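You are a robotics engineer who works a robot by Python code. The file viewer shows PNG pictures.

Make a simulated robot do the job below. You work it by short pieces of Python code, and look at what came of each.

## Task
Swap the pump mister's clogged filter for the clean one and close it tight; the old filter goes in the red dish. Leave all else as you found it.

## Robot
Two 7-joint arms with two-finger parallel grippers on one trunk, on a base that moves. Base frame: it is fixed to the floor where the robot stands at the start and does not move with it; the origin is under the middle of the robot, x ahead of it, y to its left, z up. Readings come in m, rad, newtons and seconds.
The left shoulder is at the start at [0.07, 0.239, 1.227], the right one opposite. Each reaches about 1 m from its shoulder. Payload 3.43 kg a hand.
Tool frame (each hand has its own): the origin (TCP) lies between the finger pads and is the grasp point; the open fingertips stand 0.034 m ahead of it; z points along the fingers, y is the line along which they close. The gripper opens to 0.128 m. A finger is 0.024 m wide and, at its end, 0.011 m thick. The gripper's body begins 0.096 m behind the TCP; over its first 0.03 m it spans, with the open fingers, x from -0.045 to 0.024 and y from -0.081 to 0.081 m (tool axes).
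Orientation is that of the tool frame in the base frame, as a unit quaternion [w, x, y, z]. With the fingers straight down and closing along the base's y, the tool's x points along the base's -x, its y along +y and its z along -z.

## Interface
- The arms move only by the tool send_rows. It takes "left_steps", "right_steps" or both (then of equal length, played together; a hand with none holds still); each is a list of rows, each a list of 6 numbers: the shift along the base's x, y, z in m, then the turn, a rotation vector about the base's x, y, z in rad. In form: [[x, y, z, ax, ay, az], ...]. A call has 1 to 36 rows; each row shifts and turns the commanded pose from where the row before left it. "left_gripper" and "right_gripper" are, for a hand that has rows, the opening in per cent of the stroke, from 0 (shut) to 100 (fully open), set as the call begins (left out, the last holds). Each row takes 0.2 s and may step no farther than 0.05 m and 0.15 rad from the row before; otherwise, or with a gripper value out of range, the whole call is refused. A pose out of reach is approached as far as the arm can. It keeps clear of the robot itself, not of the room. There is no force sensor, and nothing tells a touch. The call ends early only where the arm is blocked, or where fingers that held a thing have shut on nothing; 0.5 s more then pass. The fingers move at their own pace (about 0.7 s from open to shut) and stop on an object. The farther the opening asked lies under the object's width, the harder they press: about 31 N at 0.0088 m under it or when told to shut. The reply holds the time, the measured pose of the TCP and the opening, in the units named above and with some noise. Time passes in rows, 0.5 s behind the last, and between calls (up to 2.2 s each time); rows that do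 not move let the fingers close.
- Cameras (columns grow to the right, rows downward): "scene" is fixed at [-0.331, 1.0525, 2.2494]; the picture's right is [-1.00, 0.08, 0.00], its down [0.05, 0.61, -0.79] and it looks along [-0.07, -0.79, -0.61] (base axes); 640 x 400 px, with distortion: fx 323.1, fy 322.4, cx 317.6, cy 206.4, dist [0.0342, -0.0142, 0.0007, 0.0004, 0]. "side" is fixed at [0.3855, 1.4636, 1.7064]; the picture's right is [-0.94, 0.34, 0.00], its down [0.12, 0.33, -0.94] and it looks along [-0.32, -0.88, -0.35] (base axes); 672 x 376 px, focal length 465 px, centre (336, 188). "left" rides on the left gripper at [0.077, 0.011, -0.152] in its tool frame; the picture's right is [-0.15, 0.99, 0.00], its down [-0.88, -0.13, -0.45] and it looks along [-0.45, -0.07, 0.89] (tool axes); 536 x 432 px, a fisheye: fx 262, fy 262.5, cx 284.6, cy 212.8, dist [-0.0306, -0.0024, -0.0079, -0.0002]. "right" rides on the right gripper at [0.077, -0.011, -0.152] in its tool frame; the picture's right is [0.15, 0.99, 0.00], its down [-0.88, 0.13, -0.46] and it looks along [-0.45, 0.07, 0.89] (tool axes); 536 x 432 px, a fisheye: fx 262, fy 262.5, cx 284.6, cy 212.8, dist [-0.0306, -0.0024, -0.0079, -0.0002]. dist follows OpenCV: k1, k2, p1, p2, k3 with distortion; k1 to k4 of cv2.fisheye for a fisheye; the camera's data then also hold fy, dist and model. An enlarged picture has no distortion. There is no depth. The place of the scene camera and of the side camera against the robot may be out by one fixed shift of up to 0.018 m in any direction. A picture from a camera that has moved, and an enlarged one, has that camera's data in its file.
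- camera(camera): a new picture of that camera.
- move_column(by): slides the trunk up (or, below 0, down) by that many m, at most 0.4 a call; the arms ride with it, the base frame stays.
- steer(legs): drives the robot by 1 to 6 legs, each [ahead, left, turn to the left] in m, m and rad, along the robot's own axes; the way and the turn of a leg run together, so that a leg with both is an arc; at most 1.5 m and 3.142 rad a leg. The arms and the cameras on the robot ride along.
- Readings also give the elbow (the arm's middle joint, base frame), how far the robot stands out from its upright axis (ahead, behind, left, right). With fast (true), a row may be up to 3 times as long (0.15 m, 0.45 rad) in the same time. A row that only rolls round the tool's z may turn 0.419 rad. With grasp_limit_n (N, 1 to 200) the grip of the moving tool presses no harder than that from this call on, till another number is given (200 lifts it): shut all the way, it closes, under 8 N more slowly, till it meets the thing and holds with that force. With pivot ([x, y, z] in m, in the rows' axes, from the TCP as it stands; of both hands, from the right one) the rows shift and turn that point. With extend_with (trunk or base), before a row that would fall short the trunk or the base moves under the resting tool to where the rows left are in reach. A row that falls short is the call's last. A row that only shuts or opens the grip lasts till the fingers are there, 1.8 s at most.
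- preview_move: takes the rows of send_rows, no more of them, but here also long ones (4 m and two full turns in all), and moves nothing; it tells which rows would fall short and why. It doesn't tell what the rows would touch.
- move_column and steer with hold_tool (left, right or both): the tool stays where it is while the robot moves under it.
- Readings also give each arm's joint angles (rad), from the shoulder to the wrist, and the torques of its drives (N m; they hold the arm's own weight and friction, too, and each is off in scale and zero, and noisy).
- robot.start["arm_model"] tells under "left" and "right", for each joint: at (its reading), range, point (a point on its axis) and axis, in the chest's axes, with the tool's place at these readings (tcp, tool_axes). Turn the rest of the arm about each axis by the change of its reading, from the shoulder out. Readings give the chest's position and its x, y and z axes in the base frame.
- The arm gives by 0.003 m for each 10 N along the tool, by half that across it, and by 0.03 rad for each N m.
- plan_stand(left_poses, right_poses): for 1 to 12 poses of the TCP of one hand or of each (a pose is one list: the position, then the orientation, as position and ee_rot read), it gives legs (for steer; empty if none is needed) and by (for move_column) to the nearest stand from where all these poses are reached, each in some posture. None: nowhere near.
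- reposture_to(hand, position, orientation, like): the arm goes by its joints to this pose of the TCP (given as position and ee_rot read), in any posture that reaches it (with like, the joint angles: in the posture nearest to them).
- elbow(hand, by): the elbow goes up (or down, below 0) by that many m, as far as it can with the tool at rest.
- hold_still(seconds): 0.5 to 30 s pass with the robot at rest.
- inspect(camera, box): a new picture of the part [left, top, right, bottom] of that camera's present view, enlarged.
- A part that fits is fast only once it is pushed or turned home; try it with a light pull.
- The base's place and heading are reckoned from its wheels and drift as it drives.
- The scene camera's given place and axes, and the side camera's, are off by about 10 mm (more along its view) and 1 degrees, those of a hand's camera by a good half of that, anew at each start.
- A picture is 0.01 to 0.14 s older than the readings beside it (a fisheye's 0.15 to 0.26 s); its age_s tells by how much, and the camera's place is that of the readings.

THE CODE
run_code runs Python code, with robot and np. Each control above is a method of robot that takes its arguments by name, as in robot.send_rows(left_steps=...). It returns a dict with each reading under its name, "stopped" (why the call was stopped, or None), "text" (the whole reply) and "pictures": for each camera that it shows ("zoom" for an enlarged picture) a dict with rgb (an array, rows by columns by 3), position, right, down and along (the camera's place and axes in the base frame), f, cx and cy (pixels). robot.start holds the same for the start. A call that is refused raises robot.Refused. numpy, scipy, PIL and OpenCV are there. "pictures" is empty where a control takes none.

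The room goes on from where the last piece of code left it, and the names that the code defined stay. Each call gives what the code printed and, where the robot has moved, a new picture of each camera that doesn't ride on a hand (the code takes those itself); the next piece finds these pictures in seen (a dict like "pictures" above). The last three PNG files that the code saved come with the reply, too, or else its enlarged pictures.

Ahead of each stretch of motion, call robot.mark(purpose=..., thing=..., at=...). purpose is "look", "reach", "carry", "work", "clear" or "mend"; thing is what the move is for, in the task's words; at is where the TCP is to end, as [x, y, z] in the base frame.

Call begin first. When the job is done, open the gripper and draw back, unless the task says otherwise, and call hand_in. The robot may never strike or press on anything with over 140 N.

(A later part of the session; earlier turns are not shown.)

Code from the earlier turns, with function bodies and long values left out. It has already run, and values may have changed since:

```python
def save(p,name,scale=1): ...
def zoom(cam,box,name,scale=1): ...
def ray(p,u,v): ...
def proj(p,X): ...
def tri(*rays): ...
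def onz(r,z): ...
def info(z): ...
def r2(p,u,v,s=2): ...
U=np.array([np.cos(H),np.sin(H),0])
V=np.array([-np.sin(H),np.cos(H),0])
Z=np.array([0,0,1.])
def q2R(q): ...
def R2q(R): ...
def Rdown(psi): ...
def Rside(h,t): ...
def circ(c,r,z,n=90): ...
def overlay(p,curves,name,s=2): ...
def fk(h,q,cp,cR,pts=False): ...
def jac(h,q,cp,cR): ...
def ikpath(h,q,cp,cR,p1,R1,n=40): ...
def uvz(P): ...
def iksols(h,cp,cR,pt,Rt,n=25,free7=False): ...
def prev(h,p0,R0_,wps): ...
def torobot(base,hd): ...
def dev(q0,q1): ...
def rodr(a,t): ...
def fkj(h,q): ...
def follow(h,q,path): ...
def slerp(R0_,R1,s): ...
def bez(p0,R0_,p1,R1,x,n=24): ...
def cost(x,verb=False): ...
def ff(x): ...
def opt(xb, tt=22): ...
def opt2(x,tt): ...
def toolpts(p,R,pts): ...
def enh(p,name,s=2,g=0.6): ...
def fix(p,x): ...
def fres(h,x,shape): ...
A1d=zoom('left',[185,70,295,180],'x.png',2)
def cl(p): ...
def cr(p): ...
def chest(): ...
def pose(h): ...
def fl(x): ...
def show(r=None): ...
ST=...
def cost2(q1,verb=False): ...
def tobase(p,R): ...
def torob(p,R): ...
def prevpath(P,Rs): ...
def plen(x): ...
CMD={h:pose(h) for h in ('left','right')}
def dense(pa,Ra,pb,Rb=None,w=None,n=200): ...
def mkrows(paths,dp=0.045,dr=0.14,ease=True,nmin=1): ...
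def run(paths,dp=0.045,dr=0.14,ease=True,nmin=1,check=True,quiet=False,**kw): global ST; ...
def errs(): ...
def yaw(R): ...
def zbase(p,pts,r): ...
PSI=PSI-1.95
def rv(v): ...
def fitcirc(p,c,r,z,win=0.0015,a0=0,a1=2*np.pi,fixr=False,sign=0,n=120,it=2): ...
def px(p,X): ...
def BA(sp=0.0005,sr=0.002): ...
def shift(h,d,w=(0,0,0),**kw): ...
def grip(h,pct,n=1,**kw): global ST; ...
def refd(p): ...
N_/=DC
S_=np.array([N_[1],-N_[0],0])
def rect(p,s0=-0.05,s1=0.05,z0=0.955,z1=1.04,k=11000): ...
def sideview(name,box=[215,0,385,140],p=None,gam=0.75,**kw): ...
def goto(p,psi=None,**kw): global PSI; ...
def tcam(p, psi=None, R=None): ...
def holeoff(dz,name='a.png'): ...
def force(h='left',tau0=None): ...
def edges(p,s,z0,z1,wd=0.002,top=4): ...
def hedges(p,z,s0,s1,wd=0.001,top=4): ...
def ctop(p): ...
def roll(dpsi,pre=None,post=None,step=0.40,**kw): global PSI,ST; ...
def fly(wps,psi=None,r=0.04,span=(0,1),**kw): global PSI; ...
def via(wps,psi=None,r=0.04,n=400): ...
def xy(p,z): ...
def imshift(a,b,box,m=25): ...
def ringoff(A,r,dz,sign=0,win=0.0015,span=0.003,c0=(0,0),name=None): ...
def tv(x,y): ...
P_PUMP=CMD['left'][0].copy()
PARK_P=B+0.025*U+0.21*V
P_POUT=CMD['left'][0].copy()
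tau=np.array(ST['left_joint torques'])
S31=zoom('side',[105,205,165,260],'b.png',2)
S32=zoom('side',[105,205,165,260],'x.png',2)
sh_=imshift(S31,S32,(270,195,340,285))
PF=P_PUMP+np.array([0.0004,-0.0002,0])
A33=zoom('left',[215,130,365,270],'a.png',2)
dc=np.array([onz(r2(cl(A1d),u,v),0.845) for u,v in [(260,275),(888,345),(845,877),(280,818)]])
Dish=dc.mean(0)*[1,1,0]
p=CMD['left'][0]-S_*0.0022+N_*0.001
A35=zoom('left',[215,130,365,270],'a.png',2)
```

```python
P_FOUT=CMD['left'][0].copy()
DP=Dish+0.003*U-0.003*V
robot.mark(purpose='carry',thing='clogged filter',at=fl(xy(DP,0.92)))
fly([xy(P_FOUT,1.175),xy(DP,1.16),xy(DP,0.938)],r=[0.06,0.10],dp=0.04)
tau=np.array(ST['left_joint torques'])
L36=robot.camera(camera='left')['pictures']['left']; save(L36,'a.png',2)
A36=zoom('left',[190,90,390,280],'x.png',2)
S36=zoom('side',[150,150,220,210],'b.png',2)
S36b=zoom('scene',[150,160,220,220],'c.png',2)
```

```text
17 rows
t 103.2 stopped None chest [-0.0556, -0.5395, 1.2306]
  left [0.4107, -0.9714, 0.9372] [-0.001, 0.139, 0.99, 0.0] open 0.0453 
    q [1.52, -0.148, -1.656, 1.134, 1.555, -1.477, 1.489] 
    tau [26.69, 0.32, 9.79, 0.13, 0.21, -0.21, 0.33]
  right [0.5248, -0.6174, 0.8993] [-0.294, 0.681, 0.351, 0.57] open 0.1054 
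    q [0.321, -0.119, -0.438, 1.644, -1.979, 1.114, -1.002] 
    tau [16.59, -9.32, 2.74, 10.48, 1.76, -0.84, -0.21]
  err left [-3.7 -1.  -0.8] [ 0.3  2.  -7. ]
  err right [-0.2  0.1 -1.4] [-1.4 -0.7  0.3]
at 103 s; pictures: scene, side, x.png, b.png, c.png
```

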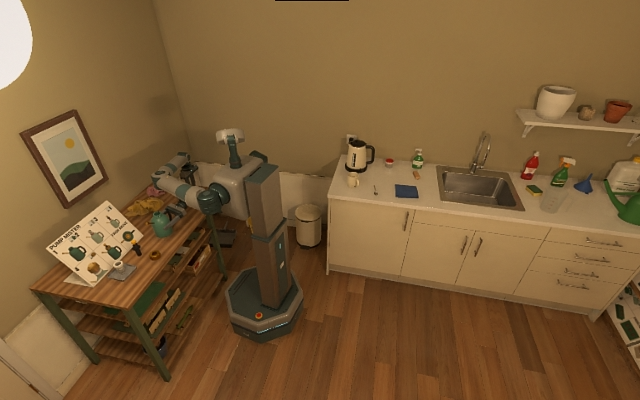

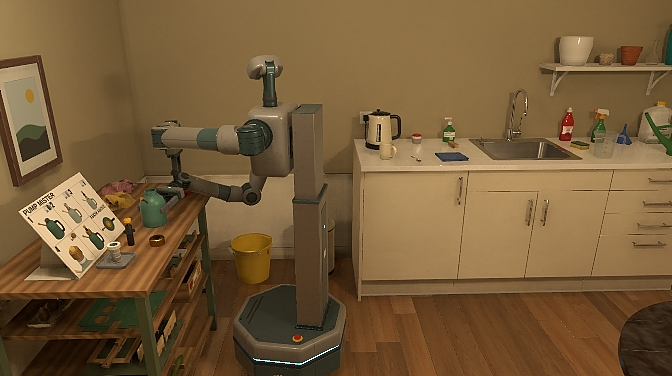

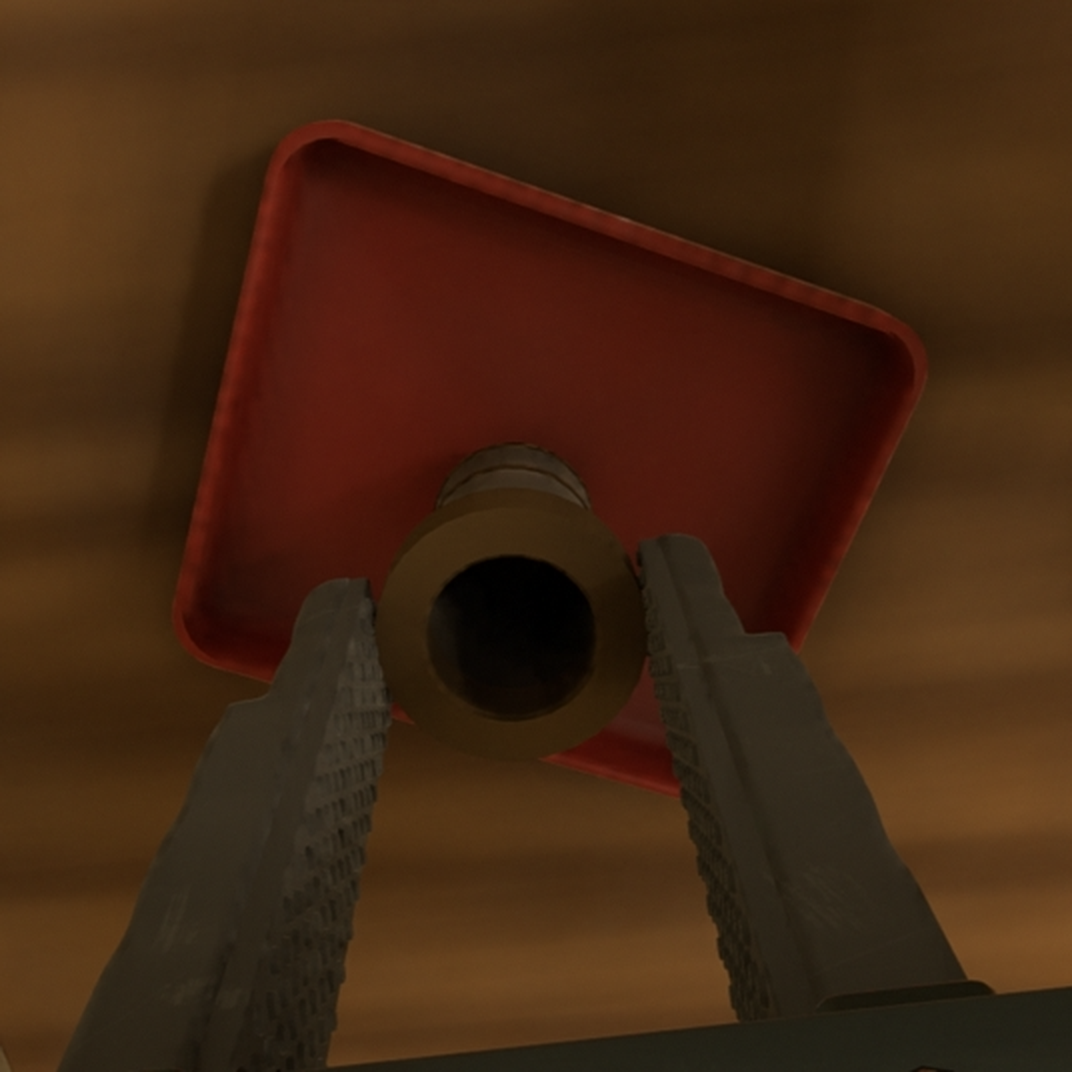

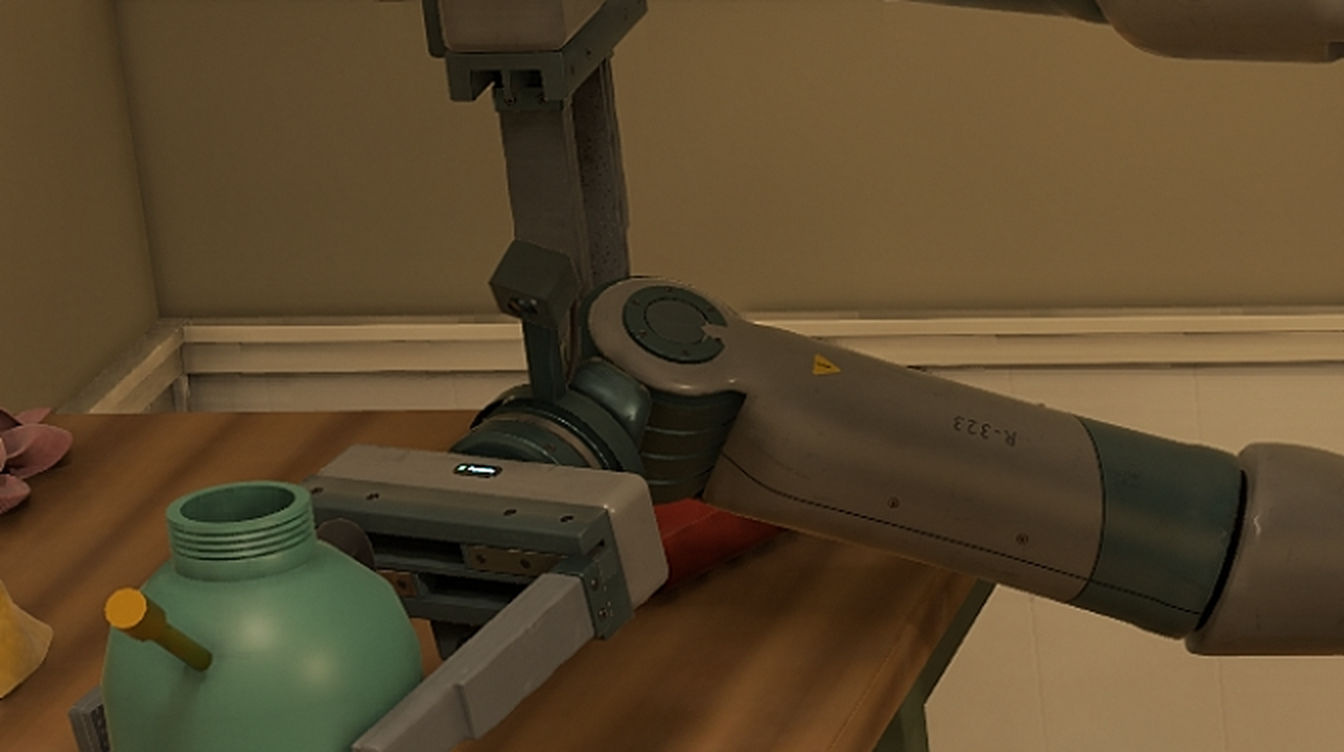

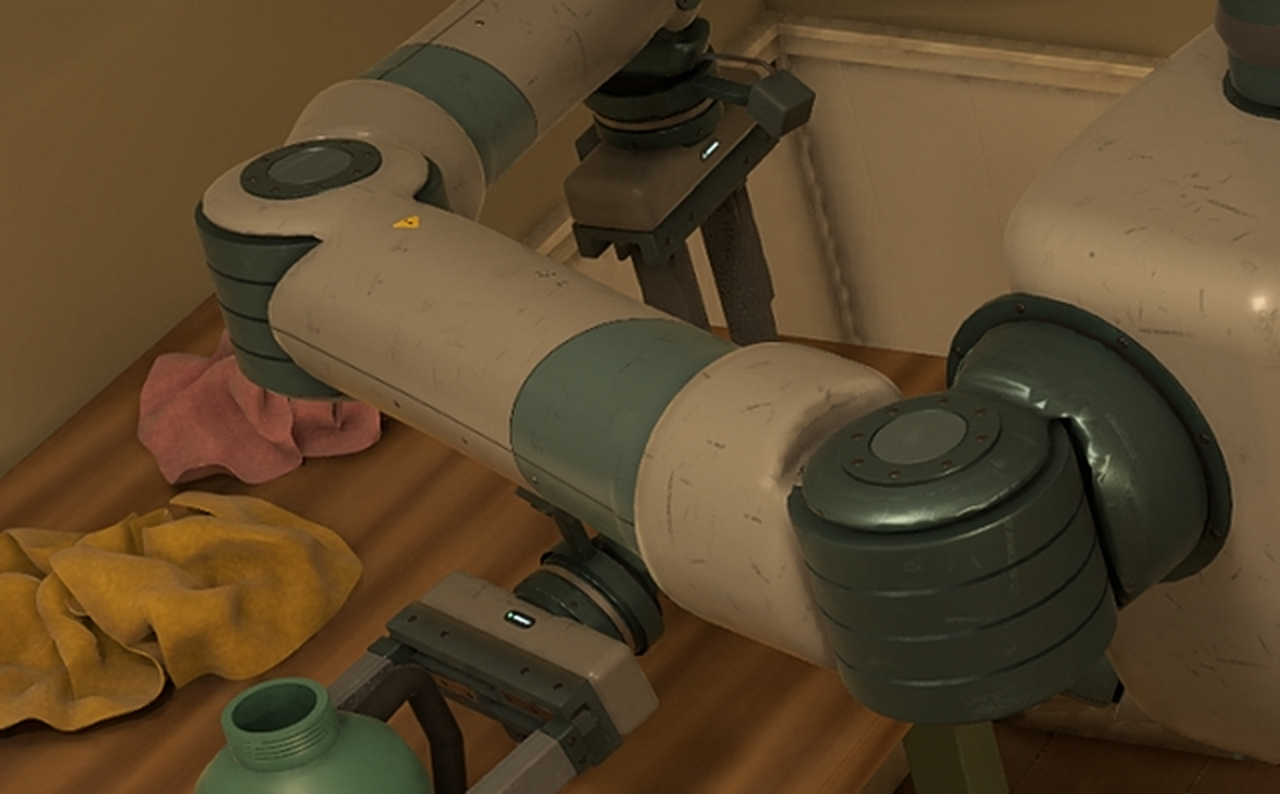

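```python
goto(xy(CMD['left'][0],0.9192),nmin=5); f=force('left',tau)
S37=zoom('side',[150,150,220,210],'x.png',2); s1=imshift(S36,S37,(222,26,305,60),m=25); print(s1)
uv=proj(S36,[xy(DP,1.04),xy(DP,1.04-0.0188)]); print('free move would be',uv[1]-uv[0])
A37=zoom('left',[190,90,390,280],'a.png',2); print(imshift(A36,A37,(205,265,305,365)))
```

```text
5 rows
t 104.5 stopped None chest [-0.0549, -0.5389, 1.2317]
  left [0.4124, -0.9717, 0.9194] [0.0, 0.138, 0.99, -0.003] open 0.0453 
    q [1.504, -0.148, -1.684, 1.127, 1.552, -1.442, 1.485] 
    tau [23.81, -0.11, 6.32, 1.14, 0.55, -0.56, 0.28]
  right [0.5247, -0.6174, 0.8993] [-0.294, 0.681, 0.351, 0.571] open 0.1054 
    q [0.321, -0.119, -0.438, 1.641, -1.976, 1.114, -1.007] 
    tau [16.42, -9.47, 2.53, 9.93, 1.9, -0.63, -0.24]
  err left [-2.  -1.3  0.2] [-5.9  0.8 -5. ]
  err right [-0.3  0.1 -1.4] [-0.7 -2.1 -0.3]
  force by left [-1.6  1.8 -7.1] moment [-0.02 -0.13 -0.05]
(1.25, 21.25, 0.967)
free move would be [ 2.85466967 22.16224599]
(0.0, 0.0, 0.997)
at 105 s; pictures: scene, side, x.png, a.png
```

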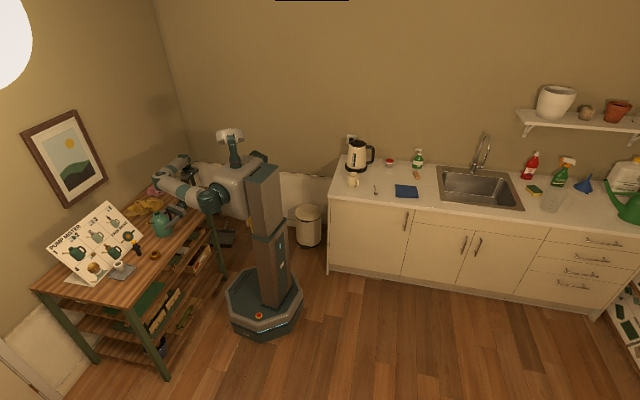

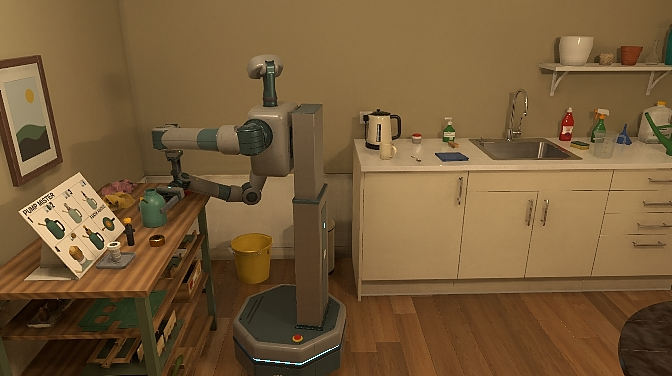

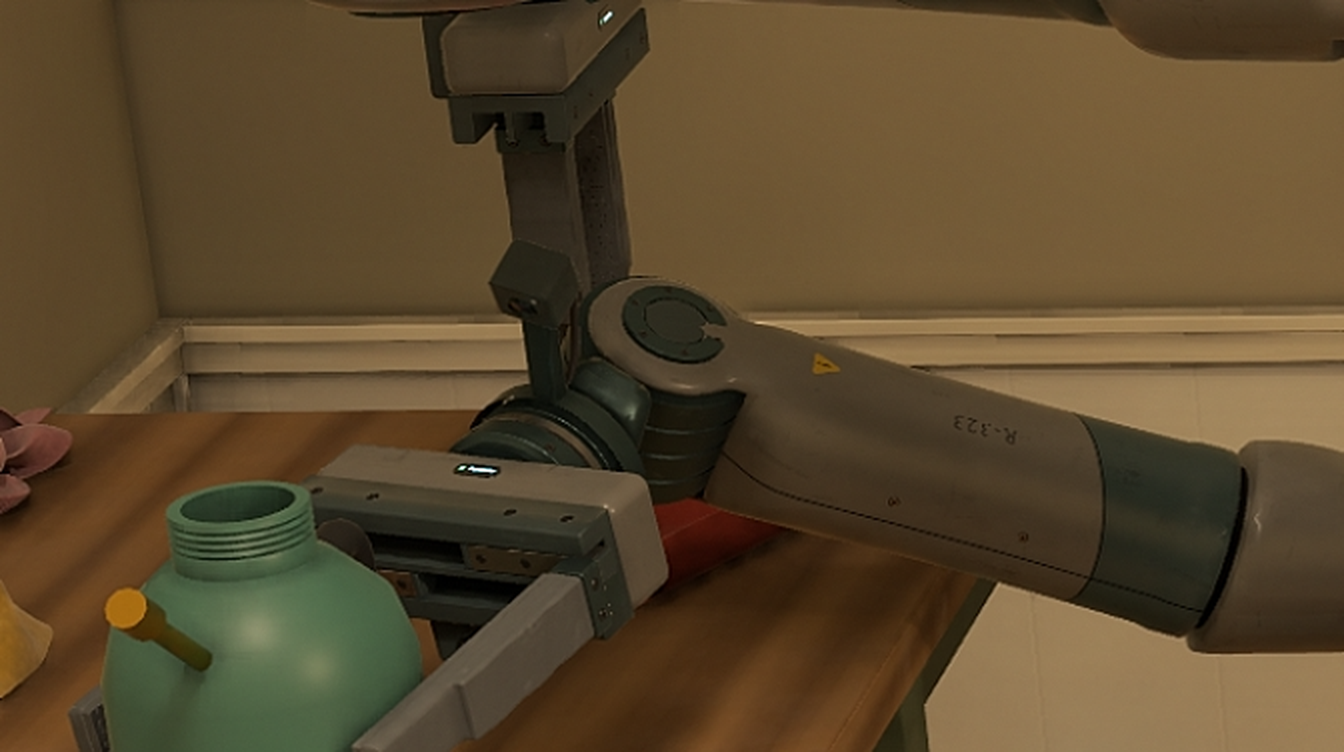

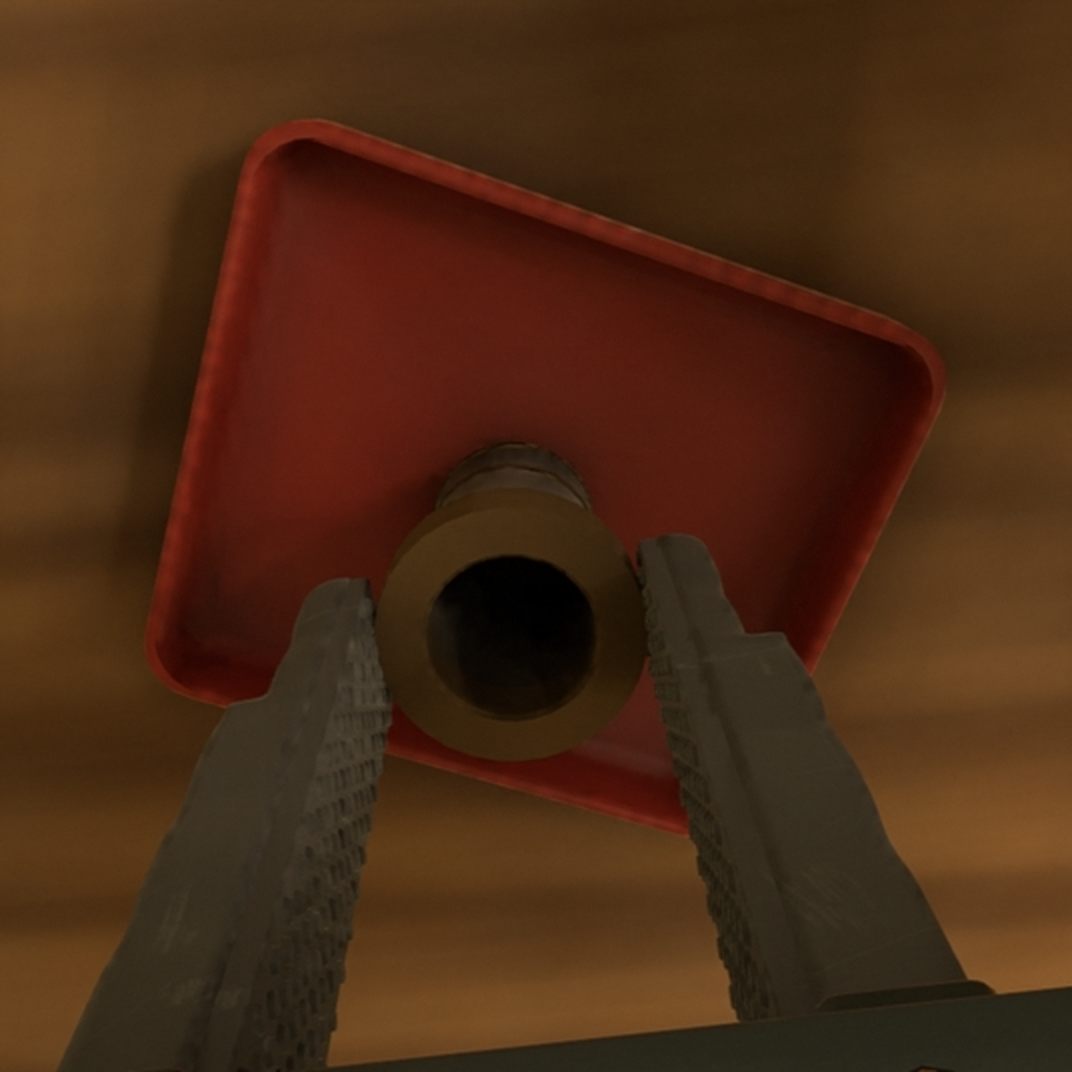

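```python
robot.mark(purpose='clear',thing='clogged filter',at=fl(xy(DP,1.0)))
grip('left',54,n=2)
A38=zoom('left',[190,90,390,280],'x.png',2); s1=imshift(A37,A38,(205,265,305,365)); print(s1)
assert abs(s1[0])<12 and abs(s1[1])<12 and s1[2]>0.8
FC=np.array([0.6605,-0.2845,0])
robot.mark(purpose='reach',thing='clean filter',at=fl(xy(FC,0.918)))
fly([xy(DP,1.125),xy(FC,1.115),xy(FC,0.96)],r=[0.1,0.1],dp=0.047)
A39=zoom('left',[215,100,365,250],'a.png',2)
S39=zoom('side',[85,215,145,275],'b.png',2)
```

```text
t 105.4 stopped None chest [-0.0545, -0.5392, 1.2314]
  left [0.4122, -0.9725, 0.9182] [-0.002, 0.137, 0.991, 0.002] open 0.0692 
    q [1.503, -0.154, -1.689, 1.117, 1.555, -1.447, 1.48] 
    tau [28.05, 0.3, 8.2, 1.31, 0.24, -0.13, 0.38]
  right [0.5247, -0.6174, 0.8993] [-0.294, 0.681, 0.351, 0.57] open 0.1054 
    q [0.319, -0.117, -0.438, 1.642, -1.977, 1.114, -1.005] 
    tau [16.66, -9.62, 2.24, 9.86, 1.59, -0.67, -0.12]
  err left [-2.2 -2.1 -1. ] [ 4.5  3.4 -2.7]
  err right [-0.3  0.1 -1.4] [-1.4 -0.7  0.3]
(0.5, 7.25, 0.987)
23 rows
t 110.6 stopped None chest [-0.0544, -0.5347, 1.2314]
  left [0.6591, -0.2845, 0.9593] [-0.002, 0.137, 0.991, 0.002] open 0.0692 
    q [1.522, 1.347, -1.6, 1.74, 1.543, -1.499, 0.597] 
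    tau [15.66, 2.12, 9.9, 0.58, 0.23, -0.15, 0.4]
  right [0.5245, -0.6167, 0.8984] [-0.294, 0.681, 0.351, 0.571] open 0.1054 
    q [0.321, -0.117, -0.435, 1.639, -1.97, 1.114, -1.009] 
    tau [16.36, -9.83, 2.68, 9.69, 1.52, -0.63, -0.16]
  err left [-1.4  0.  -0.7] [ 4.5  3.4 -2.7]
  err right [-0.5  0.8 -2.3] [-0.7 -2.1 -0.3]
at 111 s; pictures: scene, side, x.png, a.png, b.png
```

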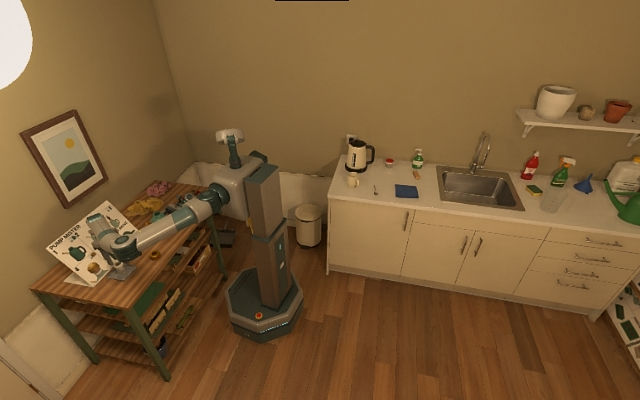

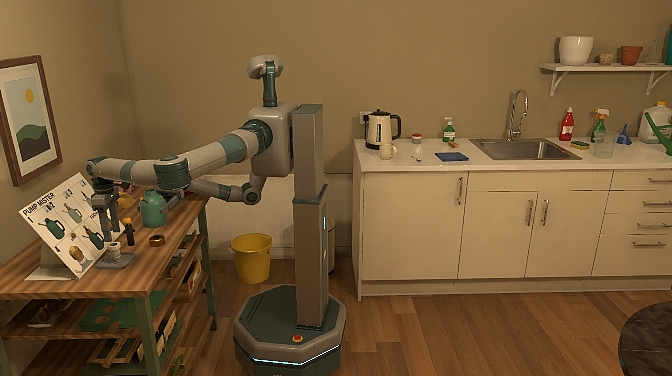

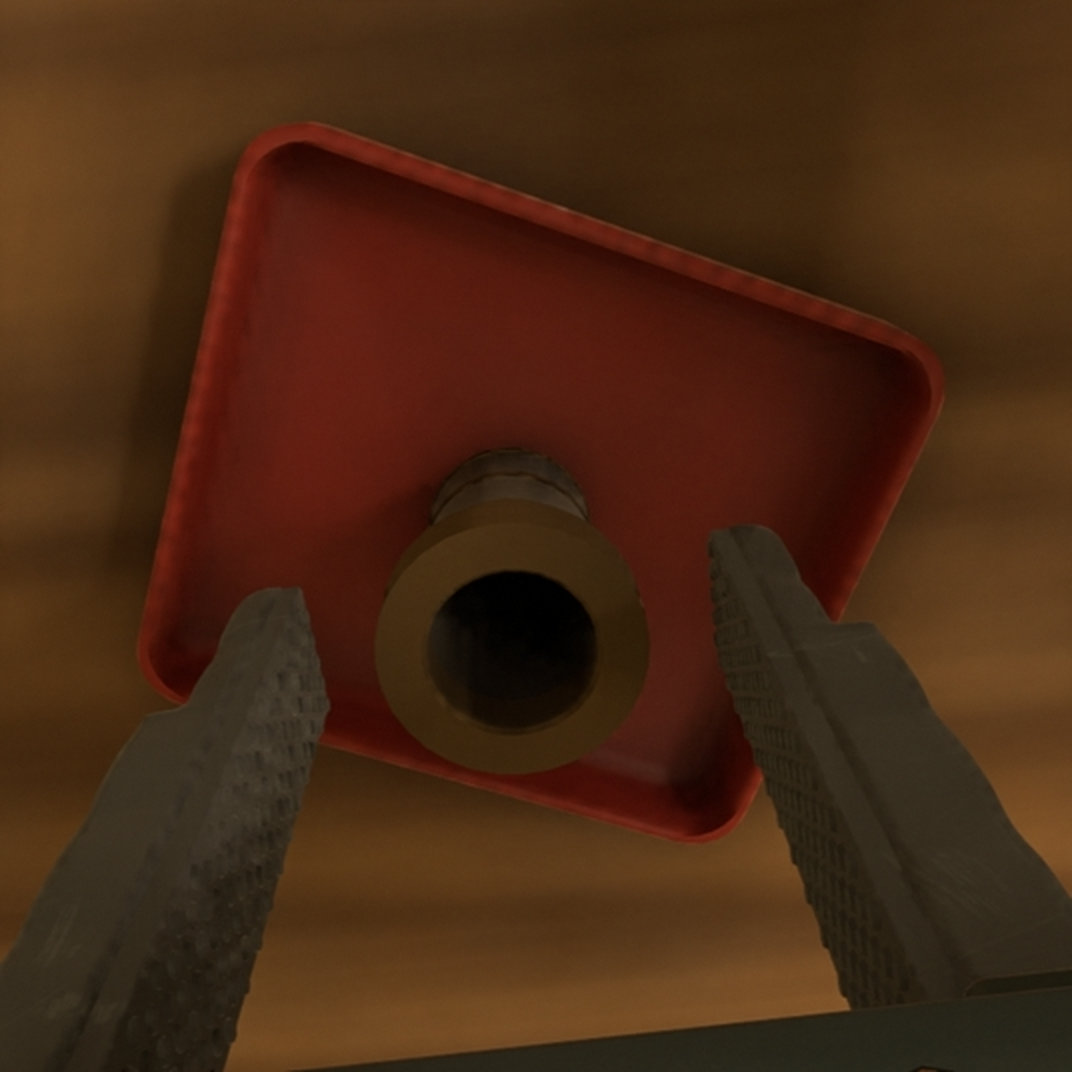

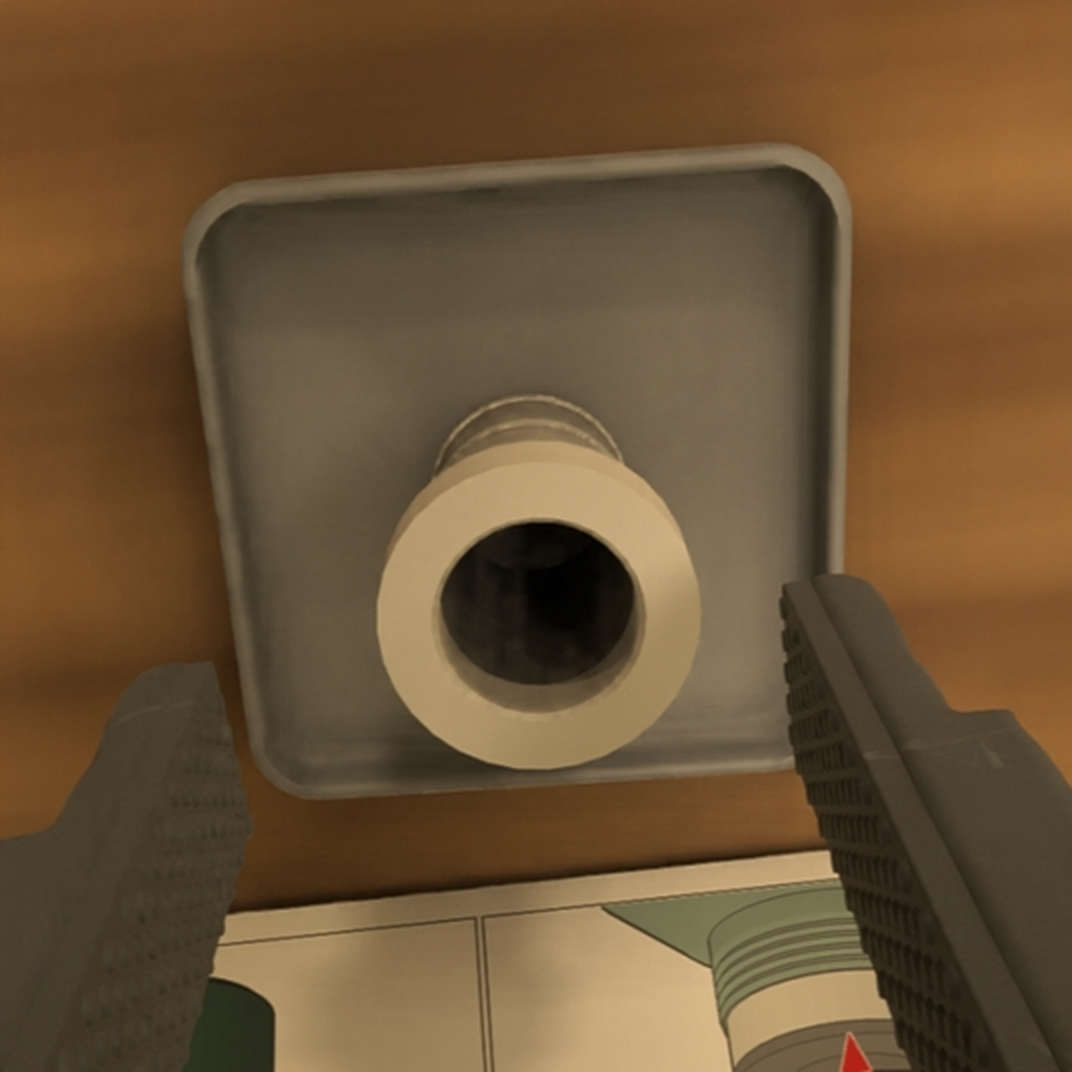

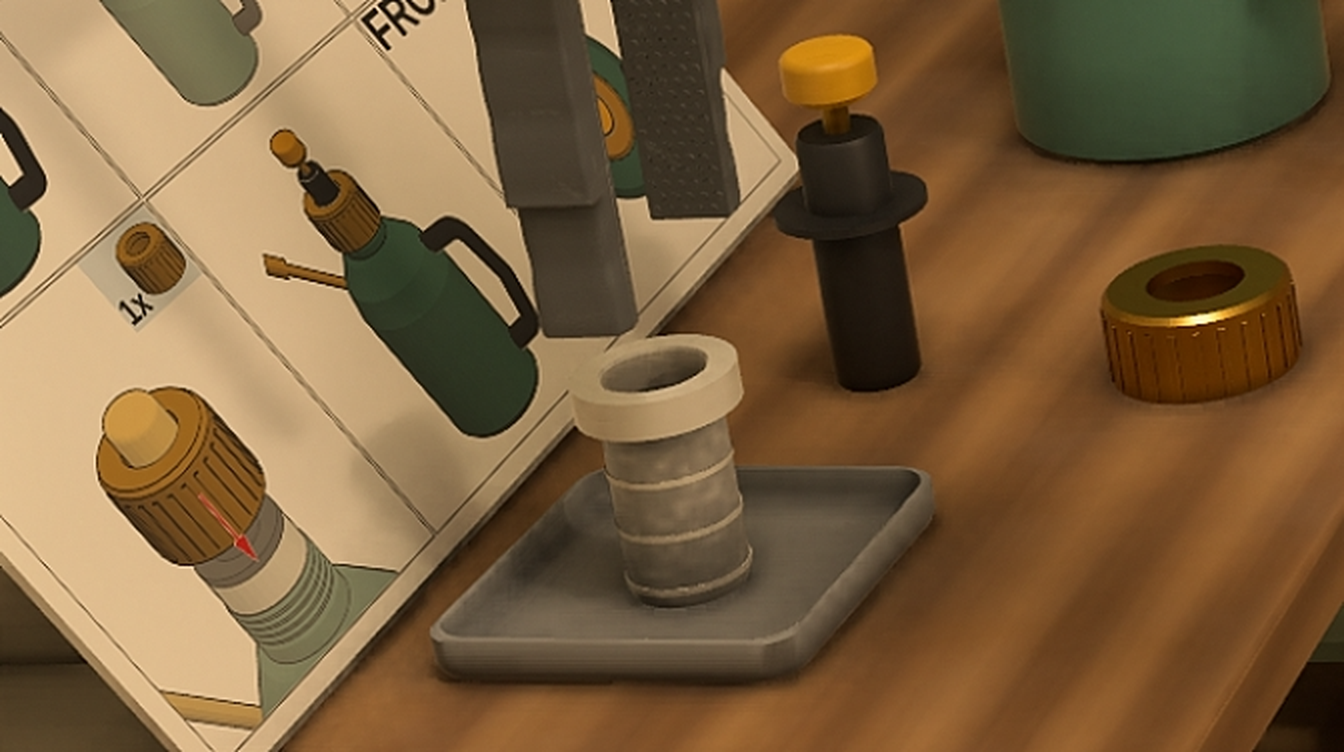

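```python
def lowarc(A,dz,r,c0):
    q=tcam(A); ax=np.arctan2(-Rdown(PSI)[1,0],-Rdown(PSI)[0,0])
    return fitcirc(q,np.array([c0[0],c0[1],dz]),r,dz,0.002,a0=ax-1.75,a1=ax+1.75,it=4)
print(lowarc(A35,-0.026,0.023,onz(r2(tcam(A35),507,545),-0.026)))
print(lowarc(A33,-0.026,0.023,onz(r2(tcam(A33),504,545),-0.026)))
for dz in (-0.06,-0.063,-0.066,-0.069):
    c,r,k=lowarc(A39,dz,0.023,onz(r2(tcam(A39),539,617),dz)); print(dz,np.round(c@Rdown(PSI)*1e3,1),round(r*1e3,2),k)
```

```text
(array([-4.98690134e-05,  2.11138537e-04, -2.60000000e-02]), np.float64(0.02305132717549439), 103)
(array([-0.00056205, -0.00013409, -0.026     ]), np.float64(0.023062919421896762), 76)
-0.06 [ 1.9  5.2 60. ] 22.51 120
-0.063 [ 0.8  5.1 63. ] 22.81 120
-0.066 [-0.3  5.1 66. ] 23.12 120
-0.069 [-1.4  5.  69. ] 23.42 120
at 111 s; pictures: none, as the robot has not moved
```

```python
goto(CMD['left'][0]+tv(0,0.0047)-Z*0.040,dp=0.018)
A40=zoom('left',[215,130,365,270],'a.png',2)
c,r,k=lowarc(A40,-0.026,0.023,onz(r2(tcam(A40),507,548),-0.026)); print(np.round(c@Rdown(PSI)*1e3,1),r,k)
S40=zoom('side',[85,215,145,275],'b.png',2)
o=c@Rdown(PSI)
if abs(o[1]-0.0002)<0.0013 and abs(o[0])<0.003 and k>60:
    grip('left',0,grasp_limit_n=25)
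    A41=zoom('left',[215,130,365,270],'c.png',2)
    c,r,k=lowarc(A41,-0.026,0.023,c); print(np.round(c@Rdown(PSI)*1e3,1),r,k)
```

```text
4 rows
t 112.5 stopped None chest [-0.0543, -0.5346, 1.2314]
  left [0.6604, -0.2796, 0.9195] [-0.002, 0.138, 0.99, 0.002] open 0.0692 
    q [1.449, 1.346, -1.62, 1.721, 1.513, -1.41, 0.585] 
    tau [14.66, 5.14, 10.21, 1.37, 0.05, -0.36, 0.15]
  right [0.5245, -0.6167, 0.8984] [-0.294, 0.681, 0.351, 0.571] open 0.1054 
    q [0.321, -0.117, -0.435, 1.641, -1.97, 1.114, -1.009] 
    tau [16.63, -8.87, 2.71, 9.54, 1.42, -0.57, -0.06]
  err left [-1.4  0.4 -0.5] [ 4.5  3.4 -5. ]
  err right [-0.5  0.8 -2.3] [-0.7 -2.1 -0.3]
[-2.2 -0.4 26. ] 0.02330695065088453 112
t 113.7 stopped None chest [-0.0543, -0.5346, 1.2314]
  left [0.66, -0.2799, 0.9198] [-0.002, 0.138, 0.99, 0.001] open 0.045 
    q [1.447, 1.347, -1.618, 1.723, 1.515, -1.41, 0.586] 
    tau [14.95, 3.34, 10.0, -0.39, 0.14, -0.27, 0.24]
  right [0.5246, -0.6167, 0.8984] [-0.294, 0.681, 0.351, 0.571] open 0.1054 
    q [0.321, -0.117, -0.435, 1.641, -1.97, 1.114, -1.009] 
    tau [16.43, -8.76, 2.92, 9.98, 1.31, -0.67, -0.19]
  err left [-1.8  0.1 -0.2] [ 2.5  3.7 -5. ]
  err right [-0.4  0.8 -2.3] [-0.7 -2.1 -0.3]
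[-2.3  0.1 26. ] 0.0231538805856086 104
at 114 s; pictures: scene, side, a.png, b.png, c.png
```

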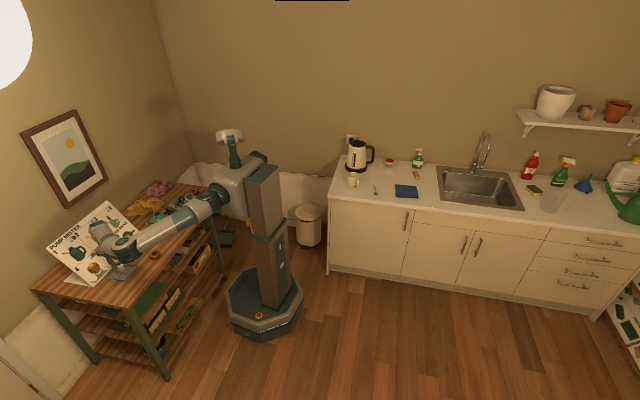

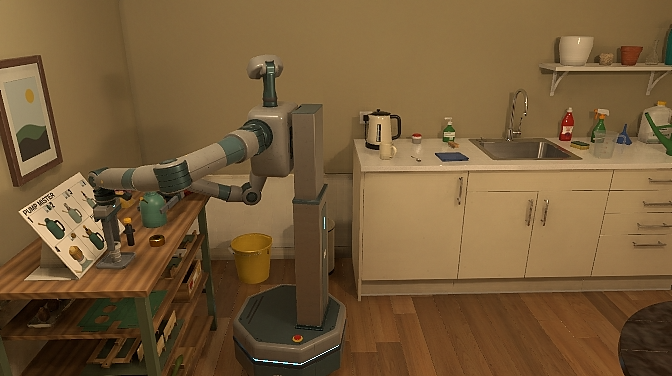

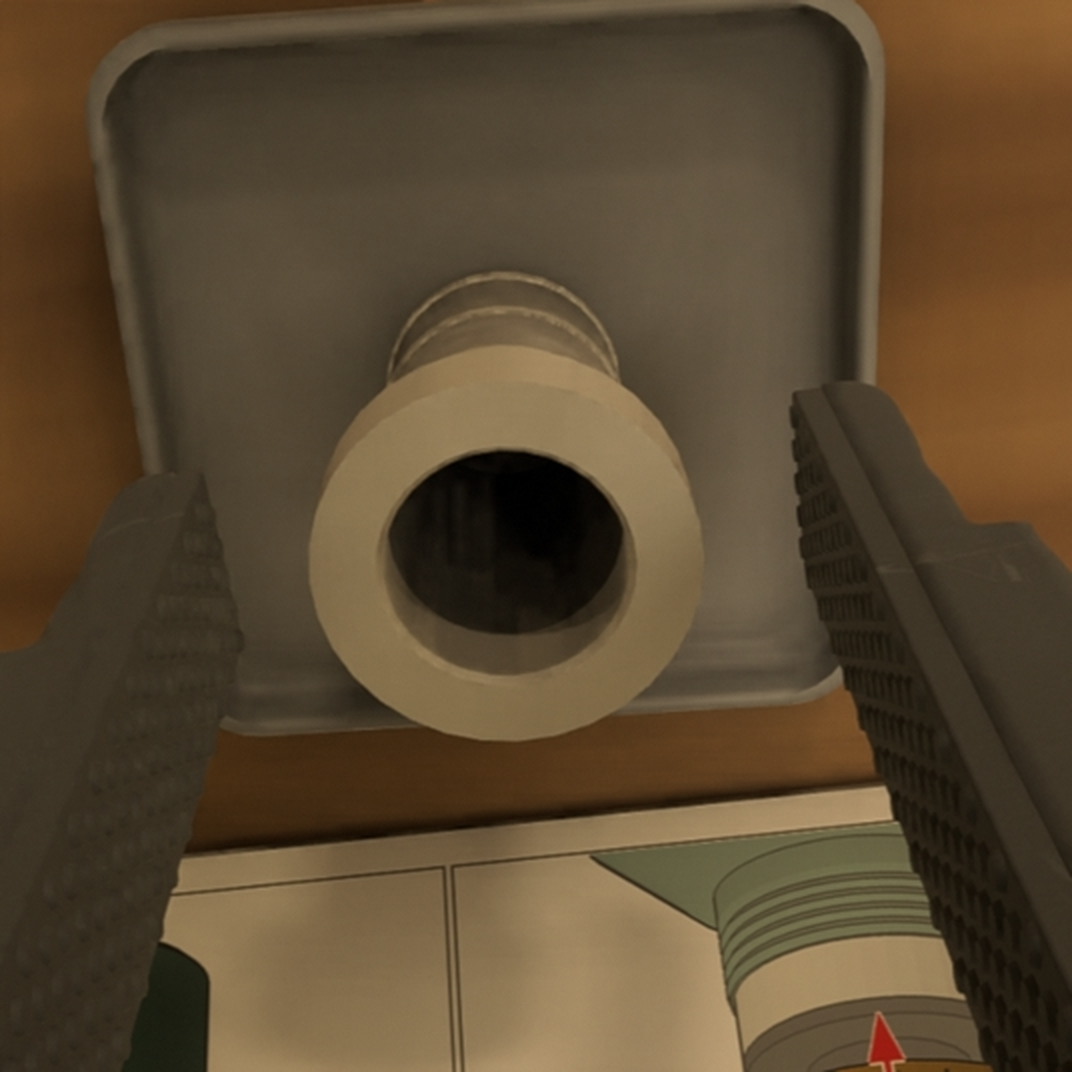

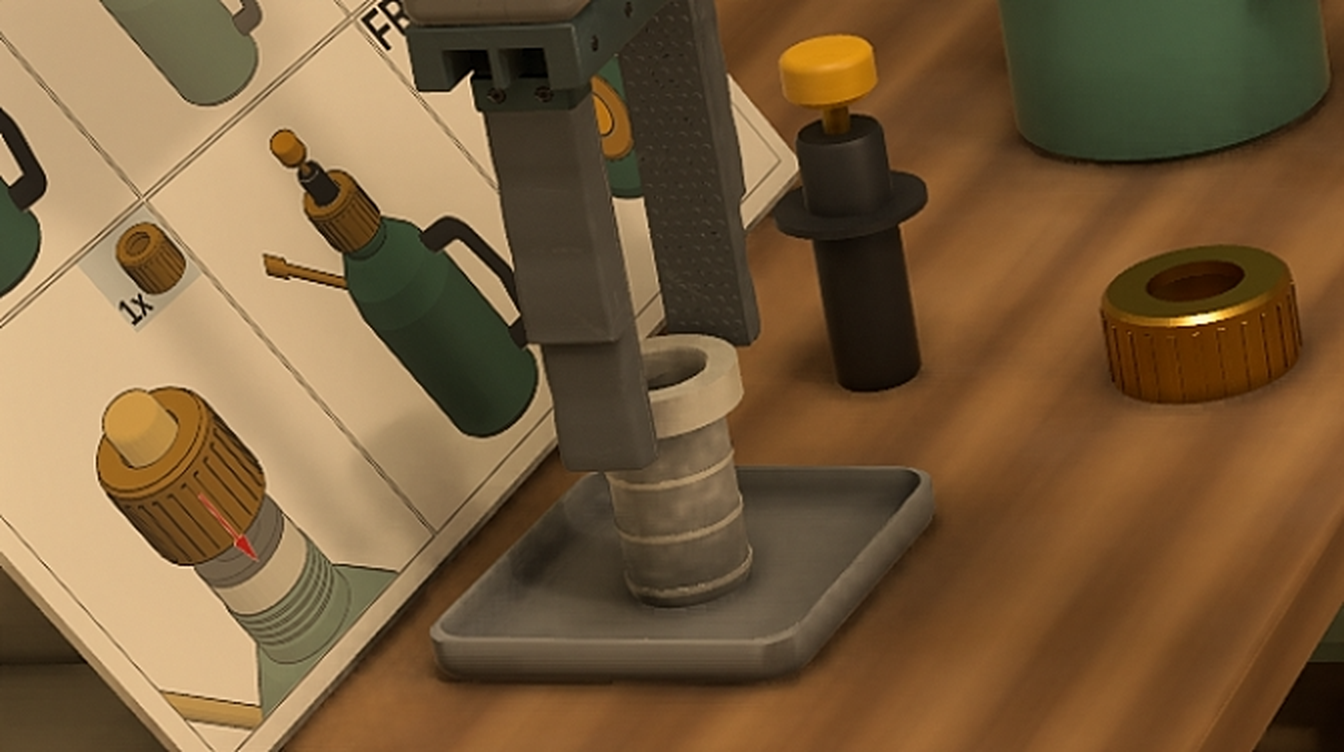

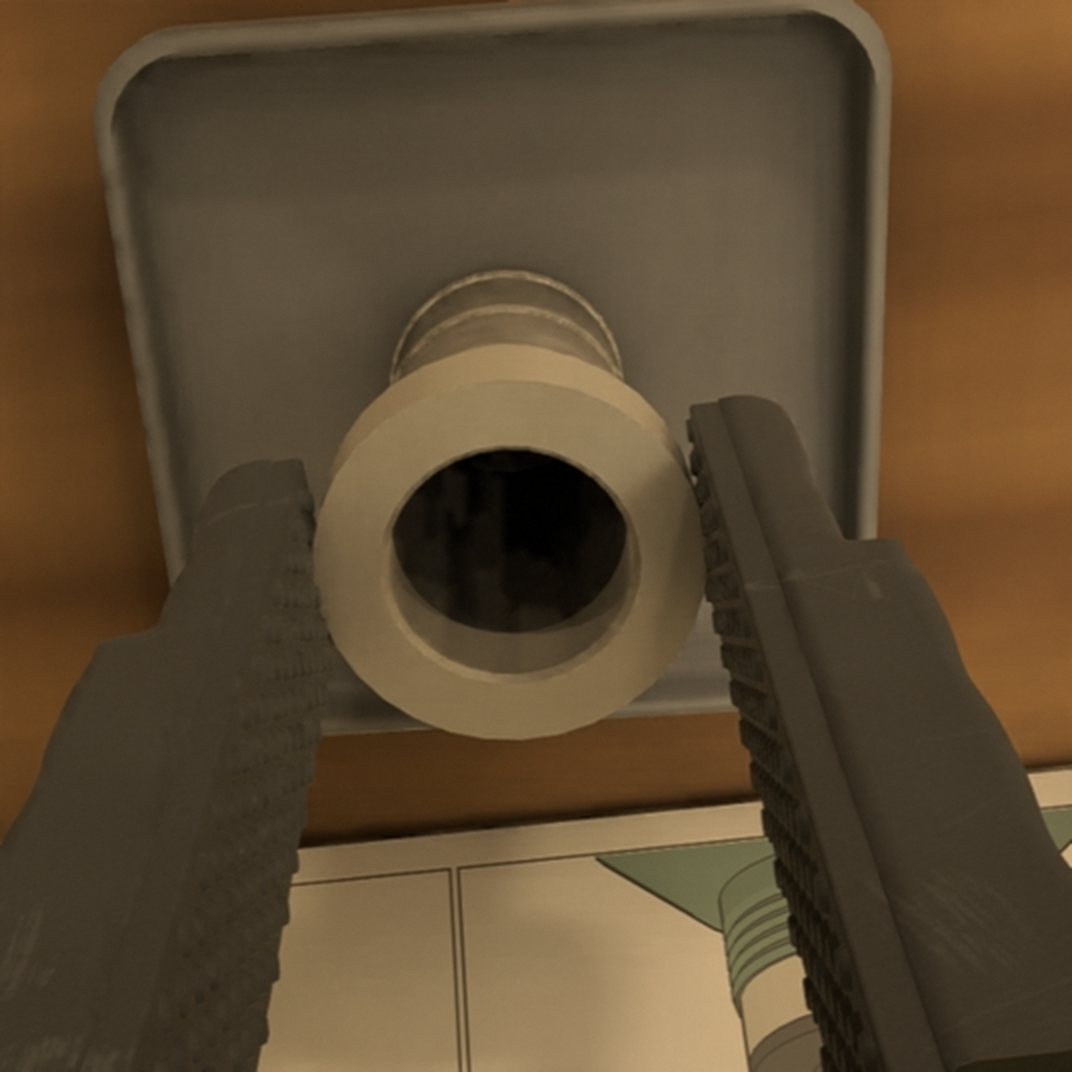

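```python
PN=P_FOUT+np.array([-0.0012,0.0008,0])
robot.mark(purpose='carry',thing='clean filter',at=fl(xy(PN,1.015)))
fly([xy(CMD['left'][0],1.145),xy(PN,1.145),xy(PN,1.087)],r=[0.08,0.04],dp=0.035)
A42=zoom('left',[215,130,365,270],'a.png',2); C42=sideview('b.png')
print(hedges(C42,1.008,-0.03,0.03,top=6))
```

```text
18 rows
t 117.9 stopped None chest [-0.0535, -0.5358, 1.2322]
  left [0.5241, -0.6096, 1.0855] [-0.001, 0.137, 0.991, 0.001] open 0.0447 
    q [1.707, 0.747, -1.496, 1.957, 1.726, -1.689, 1.428] 
    tau [22.06, -1.31, 8.82, -0.41, 0.23, -0.16, 0.26]
  right [0.5248, -0.6167, 0.8984] [-0.294, 0.681, 0.351, 0.57] open 0.1054 
    q [0.321, -0.119, -0.436, 1.641, -1.974, 1.112, -1.009] 
    tau [16.66, -8.8, 2.4, 9.29, 1.14, -0.26, 0.1]
  err left [-5.  -2.1 -1.5] [ 2.3  1.7 -2.7]
  err right [-0.2  0.8 -2.3] [-1.4 -0.7  0.3]
[(-21.27, 10.6), (13.73, 52.0), (22.45, 18.2), (23.82, 26.2), (27.09, 10.1), (27.91, 14.4)]
at 118 s; pictures: scene, side, a.png, b.png
```

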